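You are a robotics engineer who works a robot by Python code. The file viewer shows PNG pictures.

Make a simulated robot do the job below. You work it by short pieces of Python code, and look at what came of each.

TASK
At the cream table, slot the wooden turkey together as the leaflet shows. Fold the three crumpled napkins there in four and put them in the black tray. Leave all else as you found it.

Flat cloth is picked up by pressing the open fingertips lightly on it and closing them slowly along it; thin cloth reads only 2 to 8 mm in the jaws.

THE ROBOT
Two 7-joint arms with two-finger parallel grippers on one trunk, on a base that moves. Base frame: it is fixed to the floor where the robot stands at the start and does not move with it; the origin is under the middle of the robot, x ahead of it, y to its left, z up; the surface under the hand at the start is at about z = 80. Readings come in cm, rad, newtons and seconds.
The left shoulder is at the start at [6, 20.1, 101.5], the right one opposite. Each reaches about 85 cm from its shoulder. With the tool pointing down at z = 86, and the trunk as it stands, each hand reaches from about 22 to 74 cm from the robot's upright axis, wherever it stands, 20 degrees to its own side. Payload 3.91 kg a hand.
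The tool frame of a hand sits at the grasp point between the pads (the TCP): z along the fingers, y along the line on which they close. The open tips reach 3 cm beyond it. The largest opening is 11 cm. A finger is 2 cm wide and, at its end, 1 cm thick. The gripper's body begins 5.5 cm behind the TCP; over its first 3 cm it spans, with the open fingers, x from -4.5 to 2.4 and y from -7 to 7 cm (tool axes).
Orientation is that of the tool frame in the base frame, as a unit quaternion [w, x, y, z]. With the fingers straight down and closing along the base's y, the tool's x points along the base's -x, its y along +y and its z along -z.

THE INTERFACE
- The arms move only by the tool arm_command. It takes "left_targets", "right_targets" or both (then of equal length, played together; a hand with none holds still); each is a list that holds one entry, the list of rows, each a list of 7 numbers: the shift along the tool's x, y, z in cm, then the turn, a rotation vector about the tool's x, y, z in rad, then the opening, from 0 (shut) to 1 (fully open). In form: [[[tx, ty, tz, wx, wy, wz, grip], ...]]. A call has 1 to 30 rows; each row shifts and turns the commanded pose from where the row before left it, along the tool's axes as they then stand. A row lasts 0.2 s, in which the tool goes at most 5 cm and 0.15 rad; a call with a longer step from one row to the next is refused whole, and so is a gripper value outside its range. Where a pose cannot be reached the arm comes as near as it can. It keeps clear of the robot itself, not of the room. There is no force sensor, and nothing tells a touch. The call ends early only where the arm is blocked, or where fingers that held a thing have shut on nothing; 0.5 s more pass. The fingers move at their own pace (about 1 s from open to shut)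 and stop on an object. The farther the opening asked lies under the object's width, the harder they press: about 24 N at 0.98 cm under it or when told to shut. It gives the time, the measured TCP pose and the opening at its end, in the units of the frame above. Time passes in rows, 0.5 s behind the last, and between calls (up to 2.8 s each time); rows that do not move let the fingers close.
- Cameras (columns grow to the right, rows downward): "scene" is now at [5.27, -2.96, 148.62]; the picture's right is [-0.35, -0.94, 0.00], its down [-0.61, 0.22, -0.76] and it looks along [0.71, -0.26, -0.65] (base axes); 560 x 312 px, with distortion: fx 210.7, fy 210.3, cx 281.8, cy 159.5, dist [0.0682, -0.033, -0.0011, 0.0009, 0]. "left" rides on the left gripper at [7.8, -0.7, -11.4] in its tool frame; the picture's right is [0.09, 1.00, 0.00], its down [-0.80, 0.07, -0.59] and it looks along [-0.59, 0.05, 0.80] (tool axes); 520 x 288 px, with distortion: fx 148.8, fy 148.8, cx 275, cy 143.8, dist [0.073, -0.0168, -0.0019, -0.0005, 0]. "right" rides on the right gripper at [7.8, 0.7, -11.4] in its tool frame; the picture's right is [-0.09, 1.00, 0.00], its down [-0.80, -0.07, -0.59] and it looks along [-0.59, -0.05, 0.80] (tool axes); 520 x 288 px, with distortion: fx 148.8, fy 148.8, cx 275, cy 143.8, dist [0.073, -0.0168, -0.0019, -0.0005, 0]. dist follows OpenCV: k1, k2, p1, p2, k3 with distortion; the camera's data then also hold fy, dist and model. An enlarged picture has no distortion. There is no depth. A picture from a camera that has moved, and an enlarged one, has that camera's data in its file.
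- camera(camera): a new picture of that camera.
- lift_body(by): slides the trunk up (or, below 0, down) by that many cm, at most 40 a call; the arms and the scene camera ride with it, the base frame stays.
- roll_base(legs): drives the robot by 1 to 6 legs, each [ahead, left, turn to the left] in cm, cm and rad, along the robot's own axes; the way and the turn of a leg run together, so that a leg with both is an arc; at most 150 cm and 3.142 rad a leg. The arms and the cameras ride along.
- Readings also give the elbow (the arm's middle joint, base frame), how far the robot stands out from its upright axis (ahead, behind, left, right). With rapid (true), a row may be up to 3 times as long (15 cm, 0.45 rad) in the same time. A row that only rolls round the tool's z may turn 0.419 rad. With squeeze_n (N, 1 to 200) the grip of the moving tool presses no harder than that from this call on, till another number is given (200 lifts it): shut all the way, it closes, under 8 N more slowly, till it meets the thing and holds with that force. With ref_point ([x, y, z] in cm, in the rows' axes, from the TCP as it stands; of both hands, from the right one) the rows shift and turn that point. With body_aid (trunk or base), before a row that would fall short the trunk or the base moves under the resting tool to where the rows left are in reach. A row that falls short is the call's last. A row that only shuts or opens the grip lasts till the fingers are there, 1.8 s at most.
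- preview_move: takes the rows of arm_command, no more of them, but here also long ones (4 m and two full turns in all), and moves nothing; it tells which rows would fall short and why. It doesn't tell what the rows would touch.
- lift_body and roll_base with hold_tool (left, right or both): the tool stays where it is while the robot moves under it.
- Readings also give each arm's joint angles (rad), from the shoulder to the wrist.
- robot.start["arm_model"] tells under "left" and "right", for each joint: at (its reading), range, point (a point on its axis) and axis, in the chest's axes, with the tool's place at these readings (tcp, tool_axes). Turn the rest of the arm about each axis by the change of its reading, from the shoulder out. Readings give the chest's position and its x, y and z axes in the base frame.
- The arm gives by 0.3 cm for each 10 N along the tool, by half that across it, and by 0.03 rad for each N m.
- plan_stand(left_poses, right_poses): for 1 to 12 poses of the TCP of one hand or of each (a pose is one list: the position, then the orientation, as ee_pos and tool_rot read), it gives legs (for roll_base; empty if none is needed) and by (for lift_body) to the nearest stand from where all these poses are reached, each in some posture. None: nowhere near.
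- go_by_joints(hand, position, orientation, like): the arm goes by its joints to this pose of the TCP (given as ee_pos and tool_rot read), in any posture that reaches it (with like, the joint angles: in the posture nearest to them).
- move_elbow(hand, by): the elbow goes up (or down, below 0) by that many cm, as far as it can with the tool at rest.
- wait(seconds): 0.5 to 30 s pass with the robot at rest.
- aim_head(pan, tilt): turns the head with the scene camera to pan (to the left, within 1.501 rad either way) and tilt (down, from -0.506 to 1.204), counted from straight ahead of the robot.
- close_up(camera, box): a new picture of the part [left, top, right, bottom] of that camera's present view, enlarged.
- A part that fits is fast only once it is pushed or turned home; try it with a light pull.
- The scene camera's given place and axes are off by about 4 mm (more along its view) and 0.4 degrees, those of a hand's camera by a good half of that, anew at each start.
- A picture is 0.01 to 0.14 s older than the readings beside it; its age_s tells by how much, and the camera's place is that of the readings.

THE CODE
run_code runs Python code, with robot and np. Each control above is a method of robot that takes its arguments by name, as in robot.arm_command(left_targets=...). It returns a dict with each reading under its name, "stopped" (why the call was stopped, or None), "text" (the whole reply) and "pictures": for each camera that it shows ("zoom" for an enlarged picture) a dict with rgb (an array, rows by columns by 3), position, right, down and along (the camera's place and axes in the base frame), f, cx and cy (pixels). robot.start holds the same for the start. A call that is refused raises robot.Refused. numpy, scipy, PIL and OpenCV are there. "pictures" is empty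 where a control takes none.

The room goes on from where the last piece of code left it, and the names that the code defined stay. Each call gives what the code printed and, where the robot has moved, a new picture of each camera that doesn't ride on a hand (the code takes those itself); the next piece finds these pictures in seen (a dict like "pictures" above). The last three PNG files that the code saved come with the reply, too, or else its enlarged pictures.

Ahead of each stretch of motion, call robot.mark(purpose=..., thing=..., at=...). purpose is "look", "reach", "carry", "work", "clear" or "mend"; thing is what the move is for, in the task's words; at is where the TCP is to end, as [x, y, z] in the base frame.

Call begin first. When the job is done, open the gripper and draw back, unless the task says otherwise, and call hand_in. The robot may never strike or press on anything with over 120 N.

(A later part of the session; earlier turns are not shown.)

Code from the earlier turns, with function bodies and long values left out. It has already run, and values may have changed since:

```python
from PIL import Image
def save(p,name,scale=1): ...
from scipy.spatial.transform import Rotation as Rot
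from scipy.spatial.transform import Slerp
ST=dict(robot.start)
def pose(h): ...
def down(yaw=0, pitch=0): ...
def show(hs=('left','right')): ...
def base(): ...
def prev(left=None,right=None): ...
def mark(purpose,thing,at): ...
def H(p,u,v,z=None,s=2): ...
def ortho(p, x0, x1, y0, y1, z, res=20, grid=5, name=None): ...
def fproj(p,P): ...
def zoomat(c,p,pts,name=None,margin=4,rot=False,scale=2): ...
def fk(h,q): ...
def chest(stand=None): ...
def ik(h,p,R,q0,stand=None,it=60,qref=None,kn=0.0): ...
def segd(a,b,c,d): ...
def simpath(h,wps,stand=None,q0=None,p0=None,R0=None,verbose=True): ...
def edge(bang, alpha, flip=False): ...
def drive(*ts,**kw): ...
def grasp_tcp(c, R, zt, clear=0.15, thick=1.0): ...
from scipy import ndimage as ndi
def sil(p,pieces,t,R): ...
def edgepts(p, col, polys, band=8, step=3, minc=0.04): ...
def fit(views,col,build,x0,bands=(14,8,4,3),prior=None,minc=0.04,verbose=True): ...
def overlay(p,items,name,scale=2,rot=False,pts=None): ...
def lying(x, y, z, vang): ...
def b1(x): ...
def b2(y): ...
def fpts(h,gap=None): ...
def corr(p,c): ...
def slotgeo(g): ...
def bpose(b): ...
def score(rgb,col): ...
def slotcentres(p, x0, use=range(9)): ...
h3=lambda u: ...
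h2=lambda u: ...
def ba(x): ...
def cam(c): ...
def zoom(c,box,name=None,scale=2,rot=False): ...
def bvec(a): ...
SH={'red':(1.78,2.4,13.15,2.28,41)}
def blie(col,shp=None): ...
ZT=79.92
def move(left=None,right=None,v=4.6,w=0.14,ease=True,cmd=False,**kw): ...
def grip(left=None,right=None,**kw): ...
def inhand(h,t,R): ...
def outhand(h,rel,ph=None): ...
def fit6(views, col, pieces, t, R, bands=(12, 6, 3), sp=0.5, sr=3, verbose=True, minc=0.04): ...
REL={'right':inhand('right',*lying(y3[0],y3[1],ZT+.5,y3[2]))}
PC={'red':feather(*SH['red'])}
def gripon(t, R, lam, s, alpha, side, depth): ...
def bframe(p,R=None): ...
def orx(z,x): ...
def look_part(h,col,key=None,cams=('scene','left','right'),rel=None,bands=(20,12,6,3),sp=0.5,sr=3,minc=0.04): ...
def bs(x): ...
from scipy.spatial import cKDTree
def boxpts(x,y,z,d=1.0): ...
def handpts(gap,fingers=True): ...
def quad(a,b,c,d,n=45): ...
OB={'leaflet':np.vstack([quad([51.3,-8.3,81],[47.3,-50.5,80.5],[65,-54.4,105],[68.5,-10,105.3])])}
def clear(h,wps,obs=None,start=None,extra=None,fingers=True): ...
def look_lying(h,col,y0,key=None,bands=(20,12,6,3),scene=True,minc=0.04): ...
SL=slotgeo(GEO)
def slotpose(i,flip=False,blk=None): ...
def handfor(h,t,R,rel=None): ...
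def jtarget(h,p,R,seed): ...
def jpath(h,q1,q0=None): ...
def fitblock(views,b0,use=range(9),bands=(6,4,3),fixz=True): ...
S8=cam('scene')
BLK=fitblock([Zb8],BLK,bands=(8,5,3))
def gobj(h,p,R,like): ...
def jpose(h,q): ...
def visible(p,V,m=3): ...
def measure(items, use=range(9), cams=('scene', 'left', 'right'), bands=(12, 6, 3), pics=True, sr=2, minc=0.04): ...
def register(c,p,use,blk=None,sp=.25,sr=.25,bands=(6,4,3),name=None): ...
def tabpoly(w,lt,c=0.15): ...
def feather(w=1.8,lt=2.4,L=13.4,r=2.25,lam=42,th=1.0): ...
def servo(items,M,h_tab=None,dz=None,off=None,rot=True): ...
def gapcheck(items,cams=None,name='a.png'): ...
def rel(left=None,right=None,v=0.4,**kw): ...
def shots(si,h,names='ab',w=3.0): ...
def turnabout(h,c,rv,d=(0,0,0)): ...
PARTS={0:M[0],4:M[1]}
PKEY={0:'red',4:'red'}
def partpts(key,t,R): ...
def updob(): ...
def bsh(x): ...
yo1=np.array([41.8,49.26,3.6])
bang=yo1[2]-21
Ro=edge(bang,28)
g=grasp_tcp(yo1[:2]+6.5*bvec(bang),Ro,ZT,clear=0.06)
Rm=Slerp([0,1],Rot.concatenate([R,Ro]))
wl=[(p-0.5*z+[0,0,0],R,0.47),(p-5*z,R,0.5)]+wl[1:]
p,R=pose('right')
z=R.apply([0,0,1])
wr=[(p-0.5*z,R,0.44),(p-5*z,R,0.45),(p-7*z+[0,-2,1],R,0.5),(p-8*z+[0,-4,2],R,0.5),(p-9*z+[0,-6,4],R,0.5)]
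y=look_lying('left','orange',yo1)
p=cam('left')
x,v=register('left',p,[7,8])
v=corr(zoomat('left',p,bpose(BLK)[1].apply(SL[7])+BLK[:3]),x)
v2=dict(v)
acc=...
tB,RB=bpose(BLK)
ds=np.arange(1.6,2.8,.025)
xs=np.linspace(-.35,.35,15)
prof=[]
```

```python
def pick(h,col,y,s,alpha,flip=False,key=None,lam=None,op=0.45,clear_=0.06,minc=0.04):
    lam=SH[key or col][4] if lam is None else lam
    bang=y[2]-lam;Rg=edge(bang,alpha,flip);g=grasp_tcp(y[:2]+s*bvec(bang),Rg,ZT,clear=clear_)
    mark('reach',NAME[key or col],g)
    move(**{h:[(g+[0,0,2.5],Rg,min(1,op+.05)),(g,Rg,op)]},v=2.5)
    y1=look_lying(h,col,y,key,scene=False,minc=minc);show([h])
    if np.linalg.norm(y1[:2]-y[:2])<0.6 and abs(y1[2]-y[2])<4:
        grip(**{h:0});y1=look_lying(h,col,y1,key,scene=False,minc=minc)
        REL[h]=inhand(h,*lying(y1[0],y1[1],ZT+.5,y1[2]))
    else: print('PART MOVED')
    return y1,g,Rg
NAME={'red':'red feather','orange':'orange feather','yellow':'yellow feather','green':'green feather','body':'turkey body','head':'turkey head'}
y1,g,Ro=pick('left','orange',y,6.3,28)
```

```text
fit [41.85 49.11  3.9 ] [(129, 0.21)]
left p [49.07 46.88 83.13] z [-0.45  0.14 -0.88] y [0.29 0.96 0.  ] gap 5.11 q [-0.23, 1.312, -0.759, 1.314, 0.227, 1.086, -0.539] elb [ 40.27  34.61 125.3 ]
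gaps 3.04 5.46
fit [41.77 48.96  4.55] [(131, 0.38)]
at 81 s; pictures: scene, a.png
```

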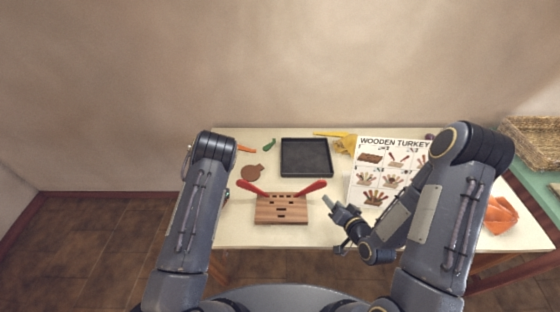

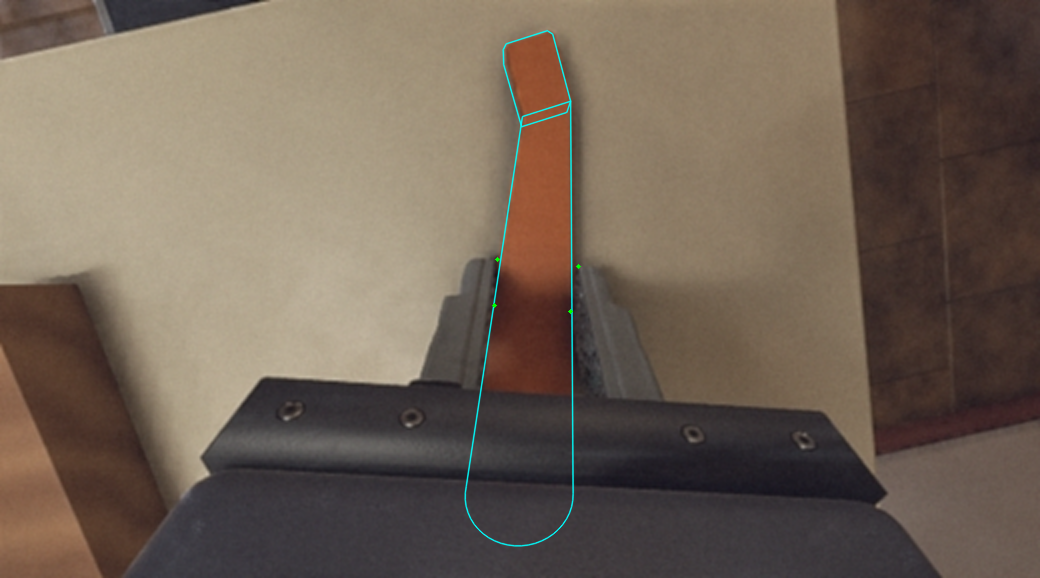

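```python
def los(pts,tgt,campos=None):
    c=np.array(S8['position'] if campos is None else campos);return min(segd(pts[1],pts[3],c,tgt),segd(pts[3],pts[5],c,tgt))
def simq(h,wps,stand=None,q0=None):
    q=simpath(h,wps,stand,q0);c,Rc=chest(stand);return q,Rc.apply(fk(h,q)[2])+c
po,Rpo=handfor('left',*slotpose(3));print(po,Rpo.as_matrix()[:,2])
p,R=pose('left');Rm=Slerp([0,1],Rot.concatenate([R,Rpo]))
for mid in([[43,50,98],[44,32,104]],[[43,50,98],[42,22,104]]):
    wl=[(p+[-1,1.5,6],R),(mid[0],Rm(.15)),(mid[1],Rm(.55)),(po+[-3,0,10],Rpo),(po+[0,0,3.2],Rpo)]
    q,pts=simq('left',wl);print(los(pts,slotpose(3)[0]))
for seed in([1.0,1.4,0.9,2.0,-1.2,1.,1.],[0.3,1.4,0.9,2.0,-1.8,1.2,1.],[0.,1.5,1.2,2.0,-2,1.2,1.]):
    q,e,er,pts=ik('left',po+[0,0,3],Rpo,seed,it=80,qref=seed,kn=0.05);print(q,e,pts[3],los(pts,slotpose(3)[0]))
```

```text
[52.22 13.98 90.18] [ 0.89  0.16 -0.43]
left [48.1 48.4 89.1] err 0.00 q [-0.28  1.17 -0.81  1.42  0.19  1.12 -0.59] elb [ 39.  35. 130.] wr [ 57.  46. 107.] leaf 54.5 margin 0.82
left [43. 50. 98.] err 0.00 q [-0.5   0.79 -0.96  1.83  0.11  0.87 -0.63] elb [ 30.  36. 141.] wr [ 48.  47. 118.] leaf 57.7 margin 0.82
left [ 44.  32. 104.] err 0.00 q [-1.31  0.77 -1.14  2.19  0.2   0.35 -0.12] elb [ 15.  26. 145.] wr [ 36.  29. 123.] leaf 48.6 margin 0.47
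left [ 49.2  14.  100.2] err 0.00 q [-1.75  1.7  -1.13  1.97  0.68  0.03  0.42] elb [  3.   6. 122.] wr [ 31.  11. 109.] leaf 31.2 margin 0.36
left [52.2 14.  93.4] err 0.00 q [-1.64  1.88 -1.08  1.83  0.74 -0.02  0.48] elb [  7.   5. 116.] wr [ 34.  11. 102.] leaf 31.0 margin 0.18
10.369283008613952
left [48.1 48.4 89.1] err 0.00 q [-0.28  1.17 -0.81  1.42  0.19  1.12 -0.59] elb [ 39.  35. 130.] wr [ 57.  46. 107.] leaf 54.5 margin 0.82
left [43. 50. 98.] err 0.00 q [-0.5   0.79 -0.96  1.83  0.11  0.87 -0.63] elb [ 30.  36. 141.] wr [ 48.  47. 118.] leaf 57.7 margin 0.82
left [ 42.  22. 104.] err 0.00 q [-1.52  0.94 -1.07  2.08  0.28  0.51  0.11] elb [ 10.  20. 143.] wr [ 34.  19. 123.] leaf 41.6 margin 0.54
left [ 49.2  14.  100.2] err 0.00 q [-1.74  1.7  -1.13  1.97  0.56  0.03  0.53] elb [  3.   6. 122.] wr [ 31.  11. 109.] leaf 31.2 margin 0.36
left [52.2 14.  93.4] err 0.00 q [-1.64  1.88 -1.08  1.83  0.63 -0.02  0.6 ] elb [  7.   5. 116.] wr [ 34.  11. 102.] leaf 31.0 margin 0.18
10.37007237866196
[-0.08  1.52  0.71  1.83 -2.56  1.74  1.83] 4.395361597054625e-14 [ 42.57  36.44 117.31] 3.400633431698119
[-0.06  1.54  0.74  1.83 -2.59  1.76  1.8 ] 2.8324398327409694e-14 [ 42.67  37.02 116.22] 3.5988257091753018
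[ 0.    1.6   0.82  1.83 -2.67  1.8   1.72] 7.993605777301127e-15 [ 42.73  38.24 113.63] 4.10868857620187
at 81 s; pictures: none, as the robot has not moved
```

```python
w0=[(p+[-1,1.5,6],R),([45,47,103],Rm(.12))]
clear('left',w0,obs={'turkey':OB['turkey']})
q1=simpath('left',w0)
for Yb in(-6,-10,-14):
    st=(2.7,Yb,0,114.5);cp=[8,Yb,161.6]
    wl=[([47,16,103],Rm(.6)),(po+[-2,0,9],Rpo),(po+[0,0,3.2],Rpo),(po,Rpo)]
    q,pts=simq('left',wl,st,q1);print(Yb,los(pts,slotpose(3)[0],cp))
```

```text
{'turkey': (np.float64(1.7), array([48.9, 47.1, 84. ]), array([ -2.8,  -6. , -12. ]))}
left [48.1 48.4 89.1] err 0.00 q [-0.28  1.17 -0.81  1.42  0.19  1.12 -0.59] elb [ 39.  35. 130.] wr [ 57.  46. 107.] leaf 54.5 margin 0.82
left [ 45.  47. 103.] err 0.00 q [-0.6   0.77 -0.98  1.71  0.08  1.1  -0.55] elb [ 28.  34. 142.] wr [ 51.  44. 123.] leaf 56.9 margin 0.90
left [ 47.  16. 103.] err 0.00 q [-1.01  0.64 -1.1   2.2   0.12  0.14 -0.32] elb [ 20.   7. 146.] wr [ 38.  13. 121.] leaf 33.8 margin 0.45
left [50.2 14.  99.2] err 0.00 q [-0.75  1.02 -0.77  2.38  0.27 -1.02 -0.1 ] elb [ 30.   2. 138.] wr [ 32.  11. 108.] leaf 30.7 margin 0.27
left [52.2 14.  93.4] err 0.00 q [-0.63  1.23 -0.69  2.25  0.3  -1.11 -0.05] elb [ 35.   0. 132.] wr [ 34.  11. 102.] leaf 30.9 margin 0.34
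left [52.2 14.  90.2] err 0.00 q [-0.58  1.33 -0.66  2.19  0.33 -1.16 -0.03] elb [ 36.  -0. 128.] wr [34. 11. 99.] leaf 32.6 margin 0.46
-6 1.3348961360633806
left [ 47.  16. 103.] err 0.00 q [-0.88  0.56 -1.08  2.2   0.1   0.12 -0.44] elb [ 20.   7. 146.] wr [ 38.  13. 121.] leaf 33.8 margin 0.45
left [50.2 14.  99.2] err 0.00 q [-0.51  0.9  -0.69  2.39  0.13 -1.1  -0.23] elb [ 32.   5. 139.] wr [ 32.  11. 108.] leaf 30.7 margin 0.27
left [52.2 14.  93.4] err 0.00 q [-0.4   1.11 -0.62  2.25  0.16 -1.18 -0.18] elb [ 37.   4. 133.] wr [ 34.  11. 102.] leaf 30.9 margin 0.33
left [52.2 14.  90.2] err 0.00 q [-0.35  1.22 -0.59  2.2   0.18 -1.24 -0.16] elb [ 39.   4. 129.] wr [34. 11. 99.] leaf 32.6 margin 0.45
-10 1.1860273932576388
left [ 47.  16. 103.] err 0.00 q [-0.73  0.48 -1.04  2.18  0.08  0.11 -0.56] elb [ 20.   7. 146.] wr [ 38.  13. 121.] leaf 32.9 margin 0.47
left [50.2 14.  99.2] err 0.00 q [-0.25  0.78 -0.58  2.37 -0.02 -1.11 -0.36] elb [ 32.   9. 139.] wr [ 32.  11. 108.] leaf 30.7 margin 0.28
left [52.2 14.  93.4] err 0.00 q [-0.16  1.   -0.53  2.24  0.01 -1.2  -0.32] elb [ 37.   8. 133.] wr [ 34.  11. 102.] leaf 30.9 margin 0.34
left [52.2 14.  90.2] err 0.00 q [-0.11  1.11 -0.5   2.19  0.02 -1.27 -0.31] elb [ 39.   8. 130.] wr [34. 11. 99.] leaf 32.6 margin 0.47
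-14 4.436901739439842
at 81 s; pictures: none, as the robot has not moved
```

```python
def vismap(p_,R_,gap,si,Xs=(-5,2.7,12),Ys=range(-40,81,10),zs=(161.6,140,120)):
    T=cKDTree(np.vstack([R_.apply(handpts(gap))+p_,OB['turkey'],OB['leaflet']]));ts=slotpose(si)[0]+[-.6,0,0.1]
    for zc in zs:
        for X0 in Xs:
            row=[]
            for Y0 in Ys:
                c=np.array([X0+5.3,Y0,zc]);u=(c-ts)/np.linalg.norm(c-ts);row.append(T.query(ts+np.arange(4,45,.3)[:,None]*u)[0].min())
            print(zc,X0,np.round(row,1))
print(list(range(-40,81,10)));vismap(po+[0,0,2.4],Rpo,3.04,3)
```

```text
[-40, -30, -20, -10, 0, 10, 20, 30, 40, 50, 60, 70, 80]
161.6 -5 [0.2 0.2 0.2 0.2 0.2 0.1 0.2 0.2 0.3 1.4 2.8 4.  5.1]
161.6 2.7 [0.2 0.1 0.1 0.3 0.1 0.2 0.2 0.2 0.7 1.7 3.  4.3 5.4]
161.6 12 [0.3 0.1 0.2 0.3 0.2 0.1 0.2 0.3 1.3 2.6 3.8 4.9 5.4]
140 -5 [0.3 0.3 0.2 0.2 0.2 0.1 0.4 1.  2.5 3.5 4.6 5.4 5.5]
140 2.7 [0.4 0.4 0.3 0.2 0.1 0.1 0.1 0.4 1.8 3.1 4.6 5.4 5.6]
140 12 [0.3 0.3 0.1 0.1 0.2 0.1 0.3 0.2 1.3 3.2 4.8 5.5 5.6]
120 -5 [1.4 1.  0.6 0.2 0.1 0.4 1.1 3.5 5.  5.3 5.4 5.6 5.7]
120 2.7 [1.  0.4 0.2 0.2 0.2 0.3 1.2 3.6 5.  5.3 5.5 5.6 5.6]
120 12 [1.7 0.5 0.5 0.2 0.2 0.2 0.4 2.4 4.  5.4 5.5 5.7 5.2]
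at 81 s; pictures: none, as the robot has not moved
```

```python
mark('carry','orange feather',po+[0,0,3.3])
ref_img=zoom('left',[190,0,360,170])
move(left=w0,v=4)
drive((2.7,-12,0))
wl=[([47,16,103],Rm(.6)),(po+[-2,0,9],Rpo),(po+[0,0,3.3],Rpo)]
exo=REL['left'][1].apply(partpts('orange',np.zeros(3),Rot.identity()))[::5]+REL['left'][0]
clear('left',wl+[(po,Rpo)],obs={'turkey':OB['turkey']},extra=exo);simpath('left',wl)
r=prev(left=wl+[(po,Rpo)])
```

```text
base [  2.59 -11.1 ] 0.3 None
{'turkey': (np.float64(1.0), array([52.2, 14. , 90.2]), array([ 4.3, -1. ,  5.9]))}
left [ 47.  16. 103.] err 0.00 q [-0.83  0.54 -1.06  2.19  0.08  0.11 -0.45] elb [ 20.   7. 146.] wr [ 38.  13. 121.] leaf 33.8 margin 0.46
left [50.2 14.  99.2] err 0.00 q [-0.45  0.87 -0.67  2.38  0.09 -1.1  -0.26] elb [ 32.   6. 139.] wr [ 32.  11. 108.] leaf 30.7 margin 0.28
left [52.2 14.  93.5] err 0.00 q [-0.35  1.09 -0.61  2.24  0.12 -1.19 -0.21] elb [ 37.   5. 133.] wr [ 34.  11. 102.] leaf 30.9 margin 0.34
12 rows: every row is in reach
at 86 s; pictures: scene, 432_zoom.png
```

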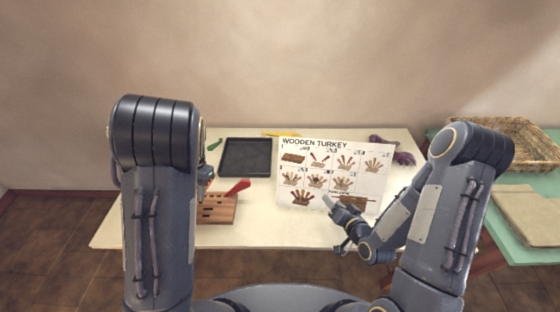

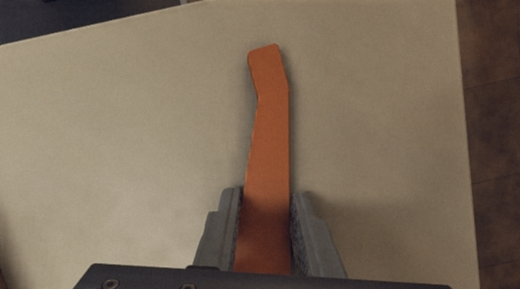

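```python
move(left=wl,v=4);show(['left'])
IT=[('left','orange','orange',3,False)]
M=measure(IT,use={'scene':[6,7,8],'left':[1,2,3,5,6],'right':[5,6,7,8]},sr=1,bands=(16,8,4,3))
```

```text
left p [52.24 13.96 93.52] z [ 0.89  0.17 -0.43] y [0.01 0.93 0.37] gap 3.04 q [-0.353, 1.086, -0.62, 2.244, 0.115, -1.183, -0.199] elb [ 36.48   4.62 133.  ]
scene reg [ 0.06  0.1   0.01 -0.41  0.15 -0.06] 17 0.42
left reg [ 0.07 -0.15 -0.13  0.05 -0.01  0.27] 159 0.04
fit [ 0.02  0.26 -0.24  2.48  0.23 -0.99] [(13, 0.58), (135, 0.4), (169, 0.29)]
left tab bottom vs slot [0.14 0.28 0.72] origin z 3.1 rot(deg) [ 0.98 -2.5   0.32]
at 89 s; pictures: scene, a.png, b.png
```

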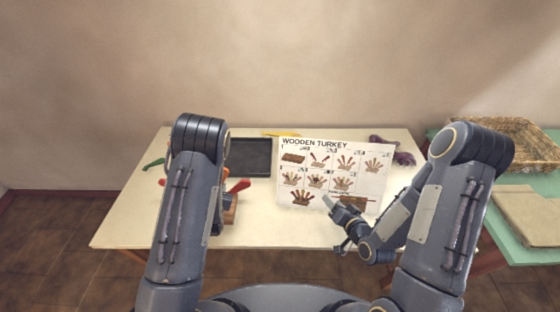

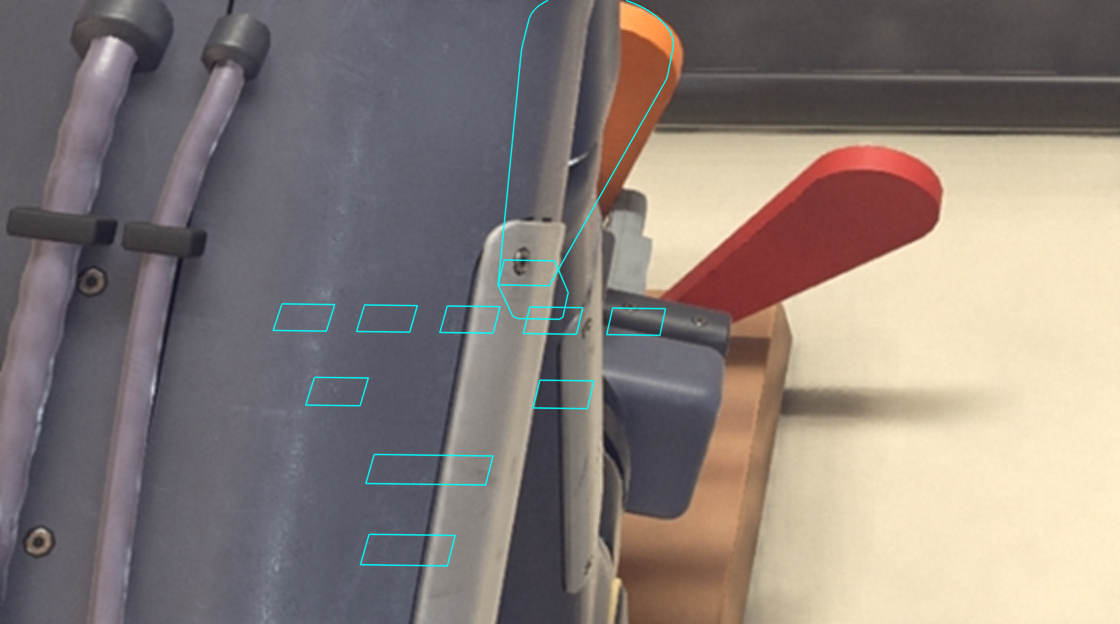

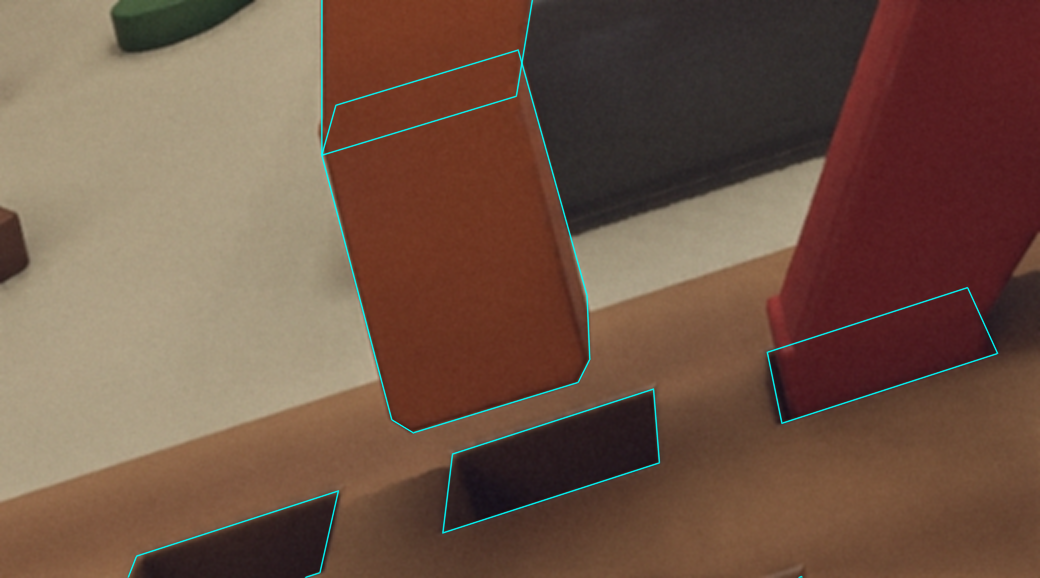

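```python
now=zoom('left',[190,0,360,170]);Image.fromarray(np.hstack([ref_img['rgb'][:,150:370],now['rgb'][:,150:370]])).resize((1320,867)).save('a.png')
p=cam('right');save(p,'b.png',2);print(fproj(p,[slotpose(3)[0]]))
M=measure(IT,cams=('left',),use=[1,2,3,5,6],sr=.3,bands=(16,8,4,3),pics=False)
```

```text
[[-100. -100.]]
left reg [ 0.07 -0.16 -0.13  0.02  0.01  0.24] 159 0.03
fit [ 0.03  0.26 -0.22  0.65  0.63 -0.9 ] [(134, 0.43), (170, 0.27)]
left tab bottom vs slot [0.07 0.28 0.73] origin z 3.11 rot(deg) [ 0.89 -0.66  0.72]
at 89 s; pictures: a.png, b.png
```

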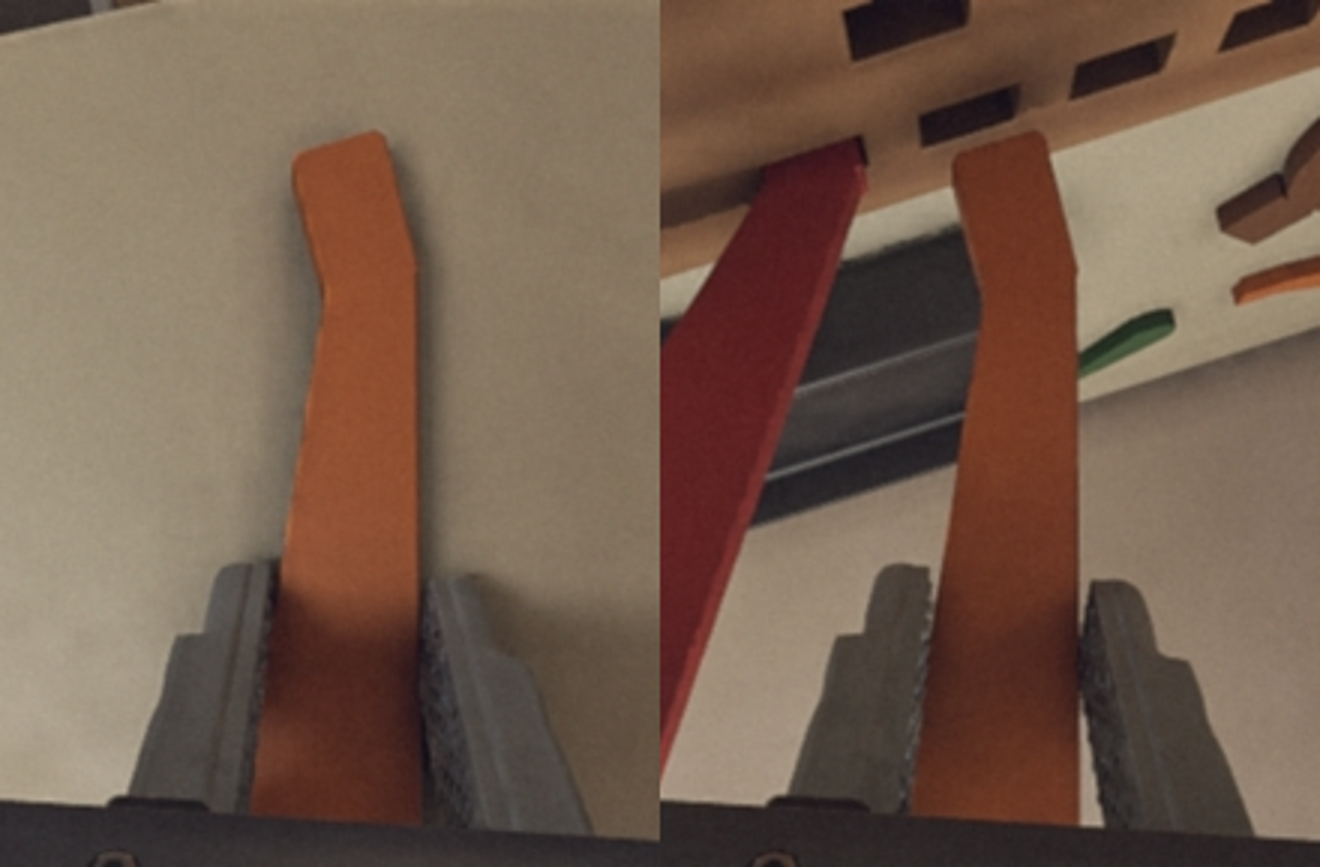

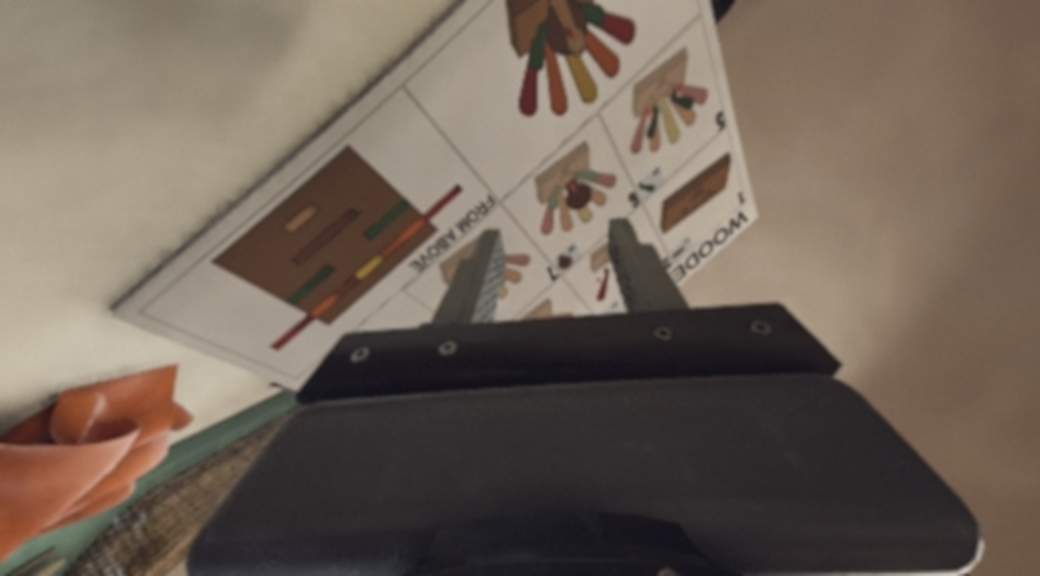

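```python
REL['left']=inhand('left',*M[0])
T=servo(IT,M,0.2);mark('work','orange feather',T['left'][0])
move(left=[T['left']],v=0.6,w=0.03)
M=measure(IT,cams=('left',),use=[1,2,5,6],sr=.3,bands=(10,6,3))
def gap1(item,name='b.png',use=range(9)):
    h,col,key,si,flip=item;ts,_=slotpose(si,flip);w=np.ptp(SL[si][:,1]);p=cam(h);x,_v=register(h,p,[i for i in use if i!=si])
    z=corr(zoomat(h,p,[ts+[-1,w/2+.3,0],ts+[2,-w/2-.3,0],ts+[-1,-w/2-.3,0],ts+[2,w/2+.3,0]],margin=2),x)
    im=ortho(z,ts[0]-1.5,ts[0]+2.5,ts[1]-w/2-1.2,ts[1]+w/2+1.2,ts[2],res=150,grid=0);d=ts-z['position'];print('k',d[0]/-d[2],'ky',d[1]/-d[2])
    Image.fromarray(np.clip(im*1.7,0,255).astype(np.uint8)).save(name)
gap1(IT[0],use=[1,2,5,6])
```

```text
left reg [ 0.12 -0.26 -0.23 -0.34  0.03  0.25] 163 0.23
fit [-0.04  0.04  0.02  0.17  0.1   0.05] [(133, 0.32), (179, 0.41)]
left tab bottom vs slot [-0.06  0.02  0.21] origin z 2.59 rot(deg) [-0.14 -0.15 -0.1 ]
left reg [ 0.12 -0.23 -0.24 -0.28  0.03  0.22] 163 0.25
k 2.058714412338839 ky 0.32981735688295255
at 90 s; pictures: scene, a.png, b.png
```

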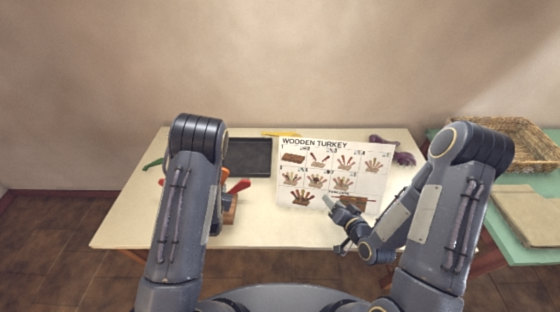

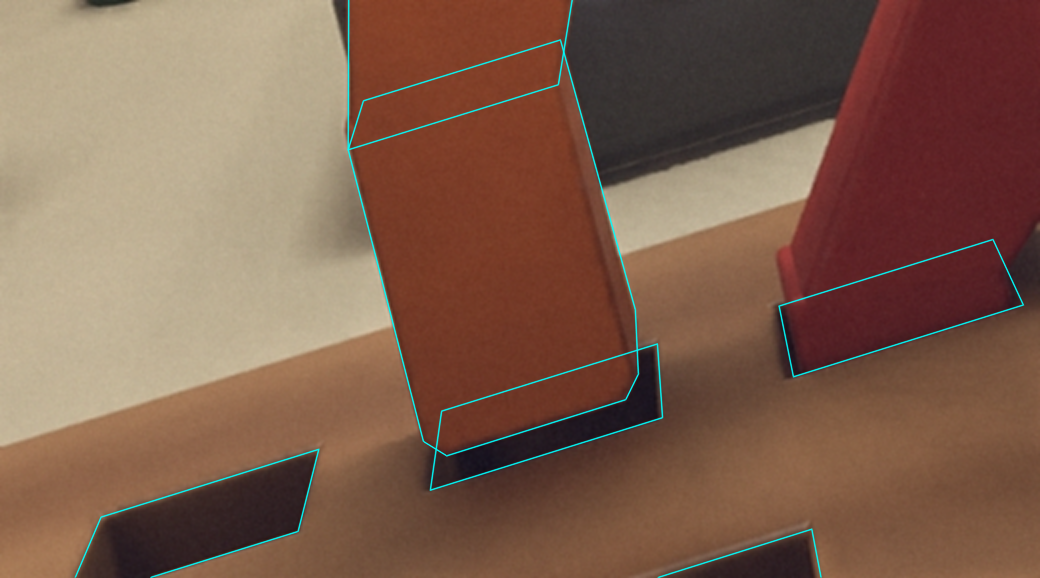

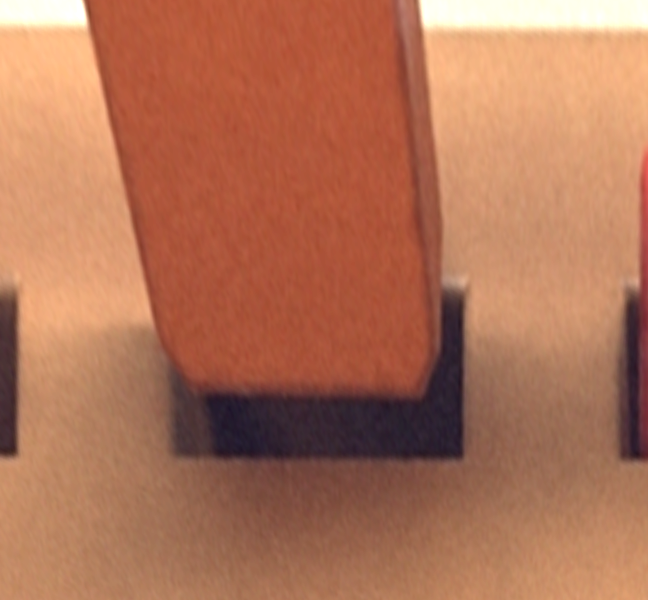

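```python
rel(left=[[0.055,0,-.05],[0,0,-.5]],v=0.25)
M=measure(IT,cams=('left',),use=[1,2,5,6],sr=.5,bands=(10,6,3));gap1(IT[0],use=[1,2,5,6])
```

```text
left moved [ 0.06  0.07 -0.58] turn [0. 0. 0.] gap 3.04
left reg [-0.12 -0.18 -0.15 -0.05  0.54  0.71] 395 0.24
fit [-0.22 -0.03  0.16 -0.04  3.85 -0.08] [(123, 0.28), (129, 0.29)]
left tab bottom vs slot [-0.19  0.03 -0.24] origin z 2.14 rot(deg) [-0.    0.06  3.65]
left reg [-0.12 -0.18 -0.15 -0.05  0.54  0.71] 396 0.25
k 2.20232998806 ky 0.3764598919137973
at 91 s; pictures: scene, a.png, b.png
```

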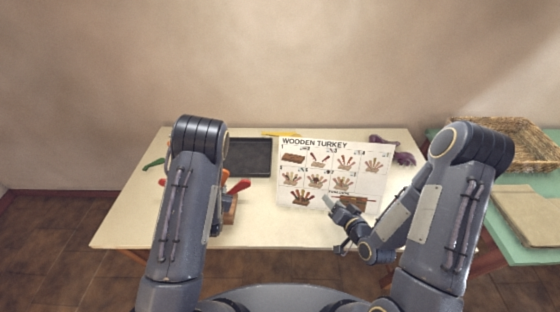

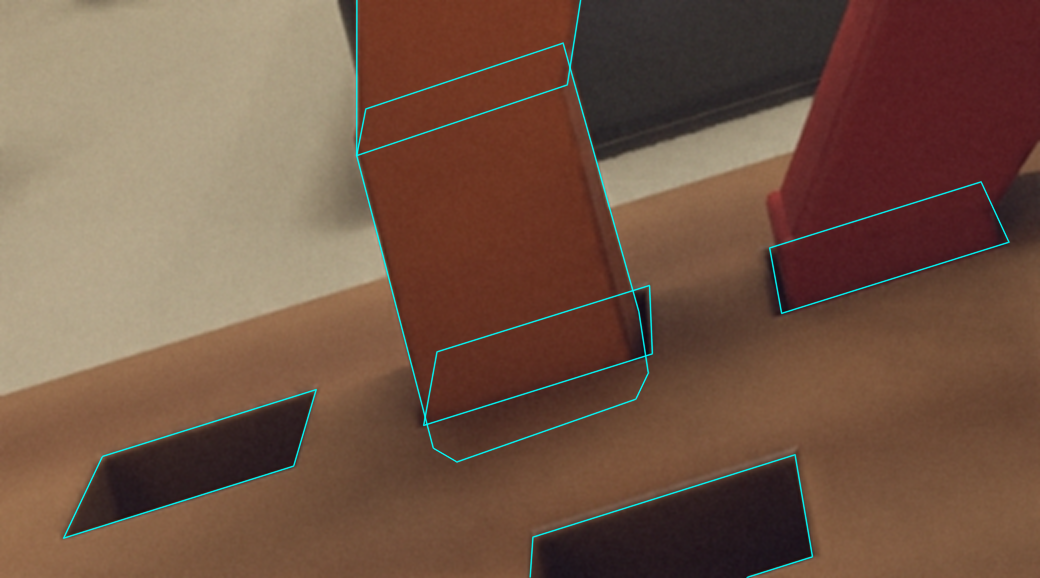

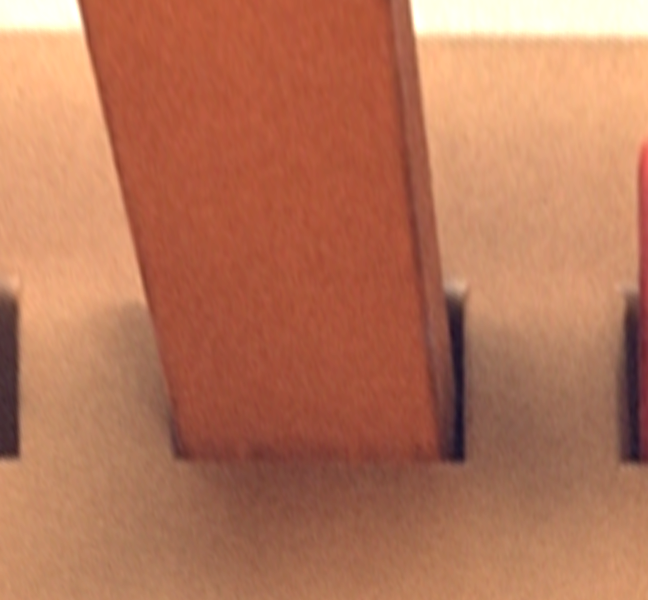

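```python
mark('work','orange feather',pose('left')[0]-[0,0,2.1])
rel(left=[[0,0,-1.75],[0,.08,-.35]],v=0.4)
M=measure(IT,cams=('left',),use=[1,2,5,6],sr=.15,bands=(10,6,3))
now=zoom('left',[190,0,360,170]);Image.fromarray(np.hstack([ref_img['rgb'][:,150:370],now['rgb'][:,150:370]])).resize((1320,867)).save('b.png')
```

```text
left moved [ 0.   -0.05 -1.86] turn [ 0.04 -0.25 -0.04] gap 3.04
left reg [-0.08 -0.16 -0.16 -0.12  0.59  0.52] 381 0.18
fit [ 0.49  0.21 -0.39  0.04 -0.01  0.18] [(102, 0.26), (50, 0.3)]
left tab bottom vs slot [ 0.56  0.21 -2.64] origin z -0.26 rot(deg) [-0.22 -0.27 -0.25]
at 92 s; pictures: scene, a.png, b.png
```

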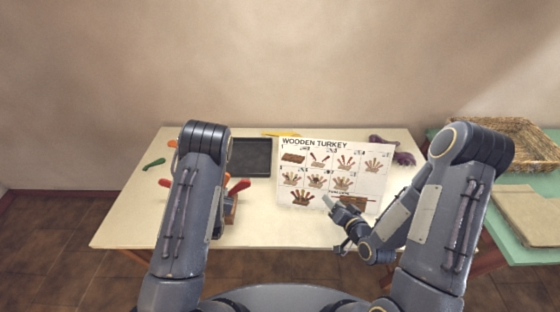

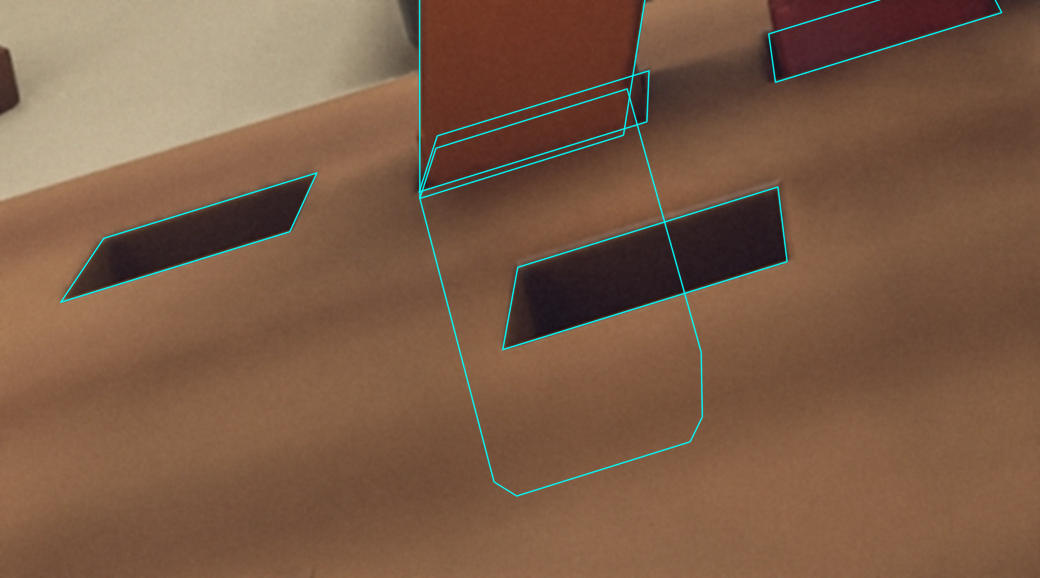

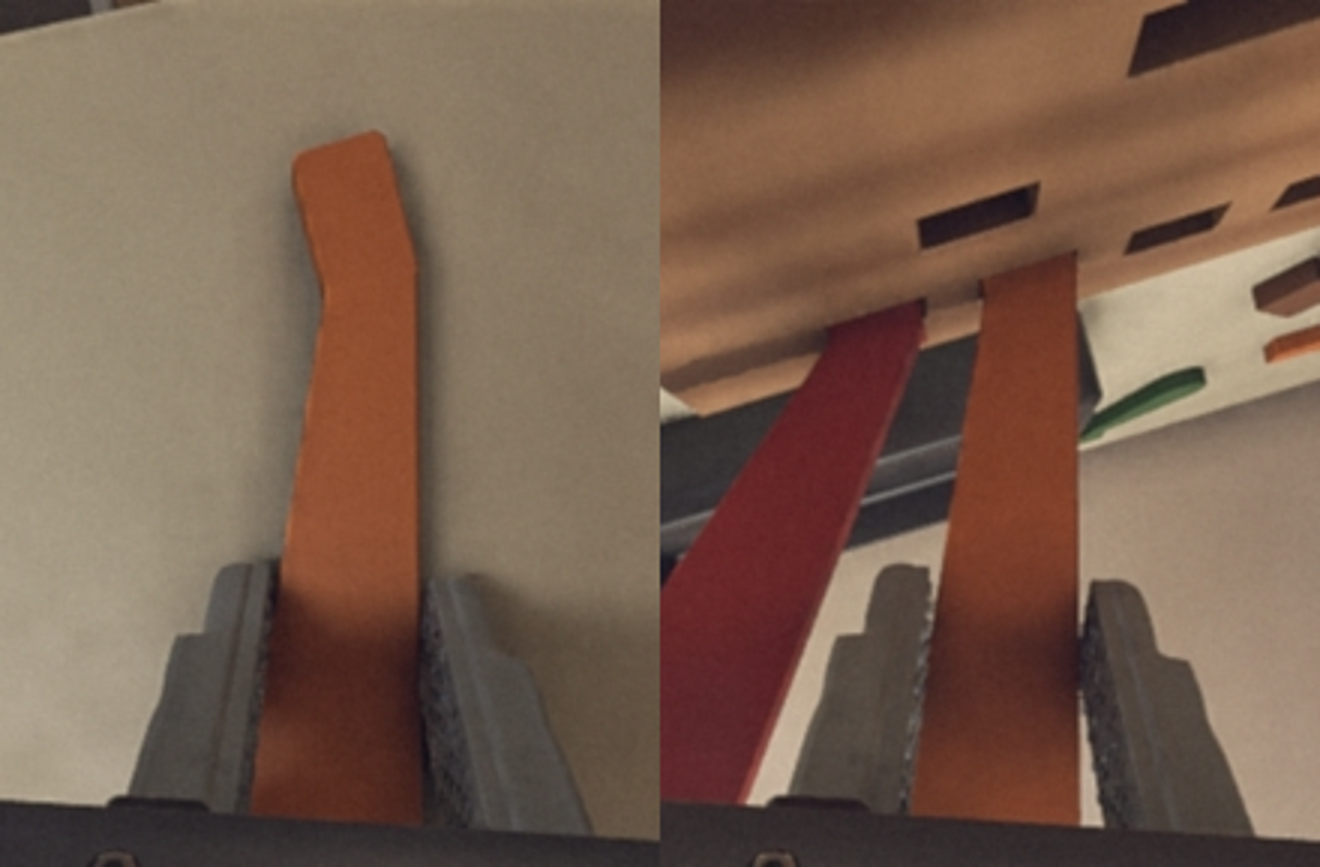

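```python
def seat(i,key,flip,tilt):
    t,R=slotpose(i,flip);PARTS[i]=(t+[0,0,.2],R*Rot.from_euler('z',-tilt,degrees=True));PKEY[i]=key;updob()
seat(3,'orange',False,3.5)
p,R=pose('left');z=R.apply([0,0,1]);mark('clear','orange feather',p-8*z)
rel(left=[0,-.08,.2],v=.4);grip(left=0.43)
wl=[(p-5*z,R,0.45),(p-7*z+[0,2,6],R,0.5),([46,20,112],R,0.55)]
pr_,Rr_=pose('right')
wr=[([42,-33,103],down(0,50)),([42,-38,112],down(-10,15)),([42,-46,116],down(-140,0),0.55)]
simpath('left',wl);simpath('right',wr);clear('right',wr);r=prev(left=wl);r=prev(right=wr)
```

```text
left moved [ 0.   -0.01  0.  ] turn [0. 0. 0.] gap 3.04
gaps 4.76 5.46
left [47.8 13.2 92.8] err 0.00 q [-0.34  1.14 -0.58  2.37  0.11 -1.35 -0.18] elb [ 38.   5. 131.] wr [ 30.  10. 102.] leaf 32.9 margin 0.29
left [46.1 14.9 99.7] err 0.00 q [-0.42  0.84 -0.72  2.51 -0.02 -1.21 -0.22] elb [ 32.   7. 139.] wr [ 28.  12. 109.] leaf 33.5 margin 0.14
left [ 46.  20. 112.] err 0.00 q [-0.83  0.09 -1.13  2.46 -0.04 -0.56 -0.66] elb [ 11.  18. 147.] wr [ 28.  17. 121.] leaf 34.8 margin 0.13
right [ 42. -33. 103.] err 0.00 q [-0.34  0.33 -0.45  2.6   0.12 -0.65 -0.31] elb [ 19. -39. 146.] wr [ 26. -33. 116.] leaf 24.0 margin 0.06
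right [ 42. -38. 112.] err 0.00 q [-0.97  0.05 -0.99  2.07  2.67 -0.82 -2.74] elb [ 10. -41. 147.] wr [ 37. -37. 132.] leaf 24.6 margin 0.13
right [ 42. -46. 116.] err 1.47 q [-0.47  0.14 -0.74  1.72  2.83 -1.24 -0.88] elb [ 13. -41. 147.] wr [ 42. -46. 137.] leaf 25.4 margin 0.03
{'leaflet': (np.float64(8.6), array([ 44.4, -29. ,  95.8]), array([-1. , -3.8,  3. ])), 'turkey': (np.float64(27.8), array([ 44.4, -29. ,  95.8]), array([1. , 3.8, 3. ])), 'block': (np.float64(36.0), array([ 44.4, -29. ,  95.8]), array([1. , 3.8, 3. ])), 'tray': (np.float64(31.5), array([ 44.4, -29. ,  95.8]), array([1. , 3.8, 3. ]))}
6 rows: every row is in reach
25 rows: every row is in reach
at 94 s; pictures: scene
```

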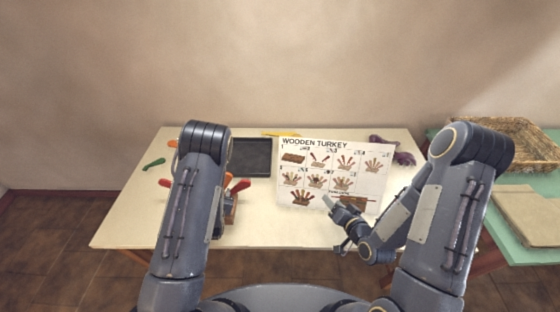

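```python
def jplan(h,qts,q0=None,stand=None,step=0.02,every=6):
    q=np.array(ST[h+'_joint angles'] if q0 is None else q0,float);c,Rc=chest(stand);wps=[];k=0
    for qt in np.atleast_2d(qts):
        for it in range(600):
            t,Rt,pts,axs=fk(h,q);J=np.vstack([np.cross(axs,t-pts).T/30,axs.T]);n=np.linalg.svd(J)[2][-1]
            d=qt-q;d=d-n*(n@d);m=np.linalg.norm(d)
            if m<step: break
            q=q+d/m*step;k+=1
            if k%every==0: t,Rt,_,_=fk(h,q);wps.append((Rc.apply(t)+c,Rc*Rt))
    t,Rt,_,_=fk(h,q);wps.append((Rc.apply(t)+c,Rc*Rt))
    return wps,q
def brief(wps,n=6):
    for w in wps[::max(1,len(wps)//n)]+[wps[-1]]: print('  ',np.round(w[0]),w[1].apply([0,0,1]).round(1),w[1].apply([1,0,0]).round(1))
q_a=np.array([0.2,0.0,-0.1,2.1,-0.3,0.3,0.3])
qt,e=jtarget('right',[42,-46,116],down(-140,0),[0.2,0,-0.1,1.9,-.2,1.2,2.4]);print(qt)
wr,q=jplan('right',[q_a,qt]);brief(wr);print(q,simpath('right',wr,verbose=False));clear('right',wr);r=prev(right=wr)
```

```text
[ 0.14  0.11 -0.06  1.72 -0.35  1.26  2.35]
   [ 46. -29.  96.] [ 0.9  0.3 -0.4] [-0.5  0.5 -0.7]
   [ 50. -36. 100.] [ 0.8  0.1 -0.6] [-0.6  0.4 -0.7]
   [ 50. -43. 108.] [ 0.7 -0.  -0.7] [-0.7  0.4 -0.6]
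   [ 47. -45. 113.] [ 0.6 -0.  -0.8] [-0.6  0.6 -0.5]
   [ 46. -45. 113.] [ 0.4 -0.  -0.9] [-0.3  1.  -0.1]
   [ 44. -46. 114.] [ 0.2  0.  -1. ] [0.3 0.9 0.1]
   [ 42. -46. 116.] [ 0.  0. -1.] [0.8 0.6 0. ]
   [ 42. -46. 116.] [ 0.  0. -1.] [0.8 0.6 0. ]
[ 0.04  0.11 -0.17  1.72 -0.34  1.25  2.33] [ 0.08  0.11 -0.13  1.72 -0.35  1.25  2.33]
{'leaflet': (np.float64(5.9), array([ 49.4, -33.9,  98.1]), array([-1. , -3.8,  3. ])), 'turkey': (np.float64(27.6), array([ 45.5, -29.1,  95.5]), array([1. , 3.8, 3. ])), 'block': (np.float64(36.0), array([ 45.5, -29.1,  95.5]), array([1. , 3.8, 3. ])), 'tray': (np.float64(30.6), array([ 46.9, -30.3,  96. ]), array([1. , 3.8, 3. ]))}
20 rows: every row is in reach
at 94 s; pictures: scene
```

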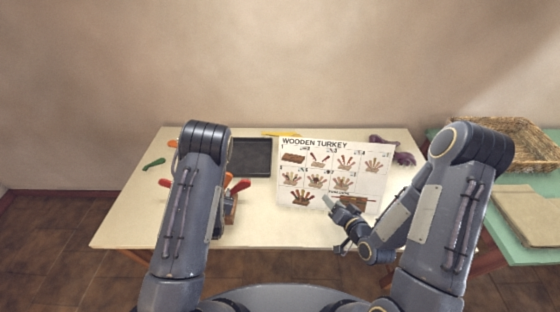

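```python
ph=bframe([37,14,124],orx([0,-1,-.1],[0,0,-1]))
p,R=pose('left');z=R.apply([0,0,1]);Rm=Slerp([0,1],Rot.concatenate([R,ph[1]]))
wl=[(p-5*z,R,0.45),(p-7*z+[0,1,7],Rm(.15),0.5),([44,8,113],Rm(.65),0.55),(ph[0],ph[1],0.55)]
simpath('left',wl);clear('left',wl[1:],start=wl[0][:2]);r=prev(left=wl,right=wr)
if 'every row' in r['text']:
    mark('reach','orange feather',[88,45,83]);move(left=wl,right=wr);show()
    Rw=cam('right');save(Rw,'a.png',2)
```

```text
left [47.8 13.2 92.8] err 0.00 q [-0.34  1.14 -0.58  2.37  0.12 -1.35 -0.18] elb [ 38.   5. 131.] wr [ 30.  10. 102.] leaf 32.9 margin 0.29
left [ 46.   13.9 100.7] err 0.00 q [-0.33  0.76 -0.82  2.49 -0.49 -1.23 -0.13] elb [ 31.  11. 140.] wr [ 28.  16. 110.] leaf 33.0 margin 0.16
left [ 44.   8. 113.] err 0.00 q [-0.29  0.33 -0.88  2.2  -1.74 -1.27  0.52] elb [ 19.  17. 146.] wr [ 33.  25. 119.] leaf 31.3 margin 0.18
left [ 39.5   3.1 124. ] err 0.00 q [-0.37  0.26 -0.77  1.97 -2.01 -1.7   0.83] elb [ 17.  17. 146.] wr [ 39.  23. 126.] leaf 32.4 margin 0.31
{'leaflet': (np.float64(20.1), array([47.6, 13.3, 93.7]), array([-1. , -3.4,  3. ])), 'turkey': (np.float64(3.8), array([47.6, 13.3, 93.7]), array([-1. , -2.4,  3. ])), 'block': (np.float64(7.3), array([47.6, 13.3, 93.7]), array([ 1. , -3.4,  3. ])), 'tray': (np.float64(20.0), array([47.6, 13.3, 93.7]), array([-1. , -3.4,  3. ]))}
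20 rows: every row is in reach
left p [ 39.63   3.14 124.11] z [ 0.01 -0.99 -0.1 ] y [ 1.    0.01 -0.  ] gap 6.16 q [-0.36, 0.251, -0.768, 1.965, -2.011, -1.695, 0.845] elb [ 16.21  17.37 146.4 ]
right p [ 41.99 -45.94 115.93] z [ 0. -0. -1.] y [ 0.65 -0.76  0.  ] gap 5.46 q [-0.028, 0.115, -0.23, 1.719, -0.335, 1.251, 2.328] elb [ 12.27 -42.74 146.2 ]
at 99 s; pictures: scene, a.png
```

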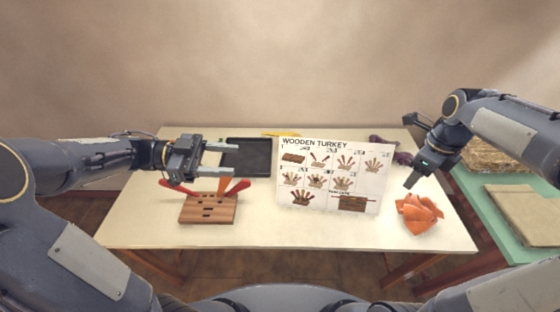

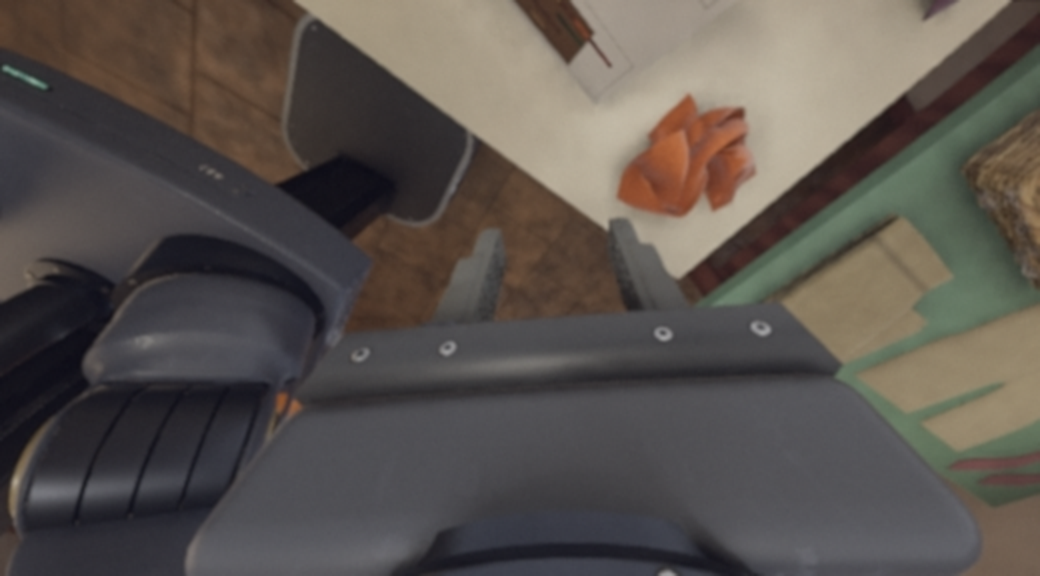

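```python
b=base()[:2];o=np.r_[b,0]
for uv in[(345,155),(396,182),(388,213),(283,128),(470,135),(420,224)]: print(uv,H(Rw,*uv,25)-o)
for uv in[(372,262),(345,238),(277,185),(130,97),(25,76),(340,320)]:
    print(uv,[(H(Rw,*uv,z)-o).round(0) for z in(80,85,90,95,100)])
zoom('right',[90,50,250,170],'a.png');
```

```text
(345, 155) [-11.1    7.05  25.  ]
(396, 182) [-10.09  -7.86  25.  ]
(388, 213) [-22.37  -9.05  25.  ]
(283, 128) [-13.86  22.72  25.  ]
(470, 135) [ 16.84 -21.28  25.  ]
(420, 224) [-19.91 -19.4   25.  ]
(372, 262) [array([  3., -21.,  80.]), array([  8., -22.,  85.]), array([ 12., -23.,  90.]), array([ 17., -24.,  95.]), array([ 21., -25., 100.])]
(345, 238) [array([  5., -16.,  80.]), array([ 10., -18.,  85.]), array([ 14., -19.,  90.]), array([ 18., -21.,  95.]), array([ 22., -22., 100.])]
(277, 185) [array([ 9., -6., 80.]), array([13., -9., 85.]), array([ 17., -11.,  90.]), array([ 21., -14.,  95.]), array([ 24., -16., 100.])]
(130, 97) [array([11., 10., 80.]), array([14.,  5., 85.]), array([18.,  1., 90.]), array([22., -3., 95.]), array([ 25.,  -7., 100.])]
(25, 76) [array([ 6., 21., 80.]), array([10., 15., 85.]), array([14., 10., 90.]), array([19.,  4., 95.]), array([ 23.,  -1., 100.])]
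(340, 320) [array([-15., -20.,  80.]), array([ -8., -21.,  85.]), array([ -2., -22.,  90.]), array([  4., -23.,  95.]), array([ 11., -24., 100.])]
at 99 s; pictures: a.png
```

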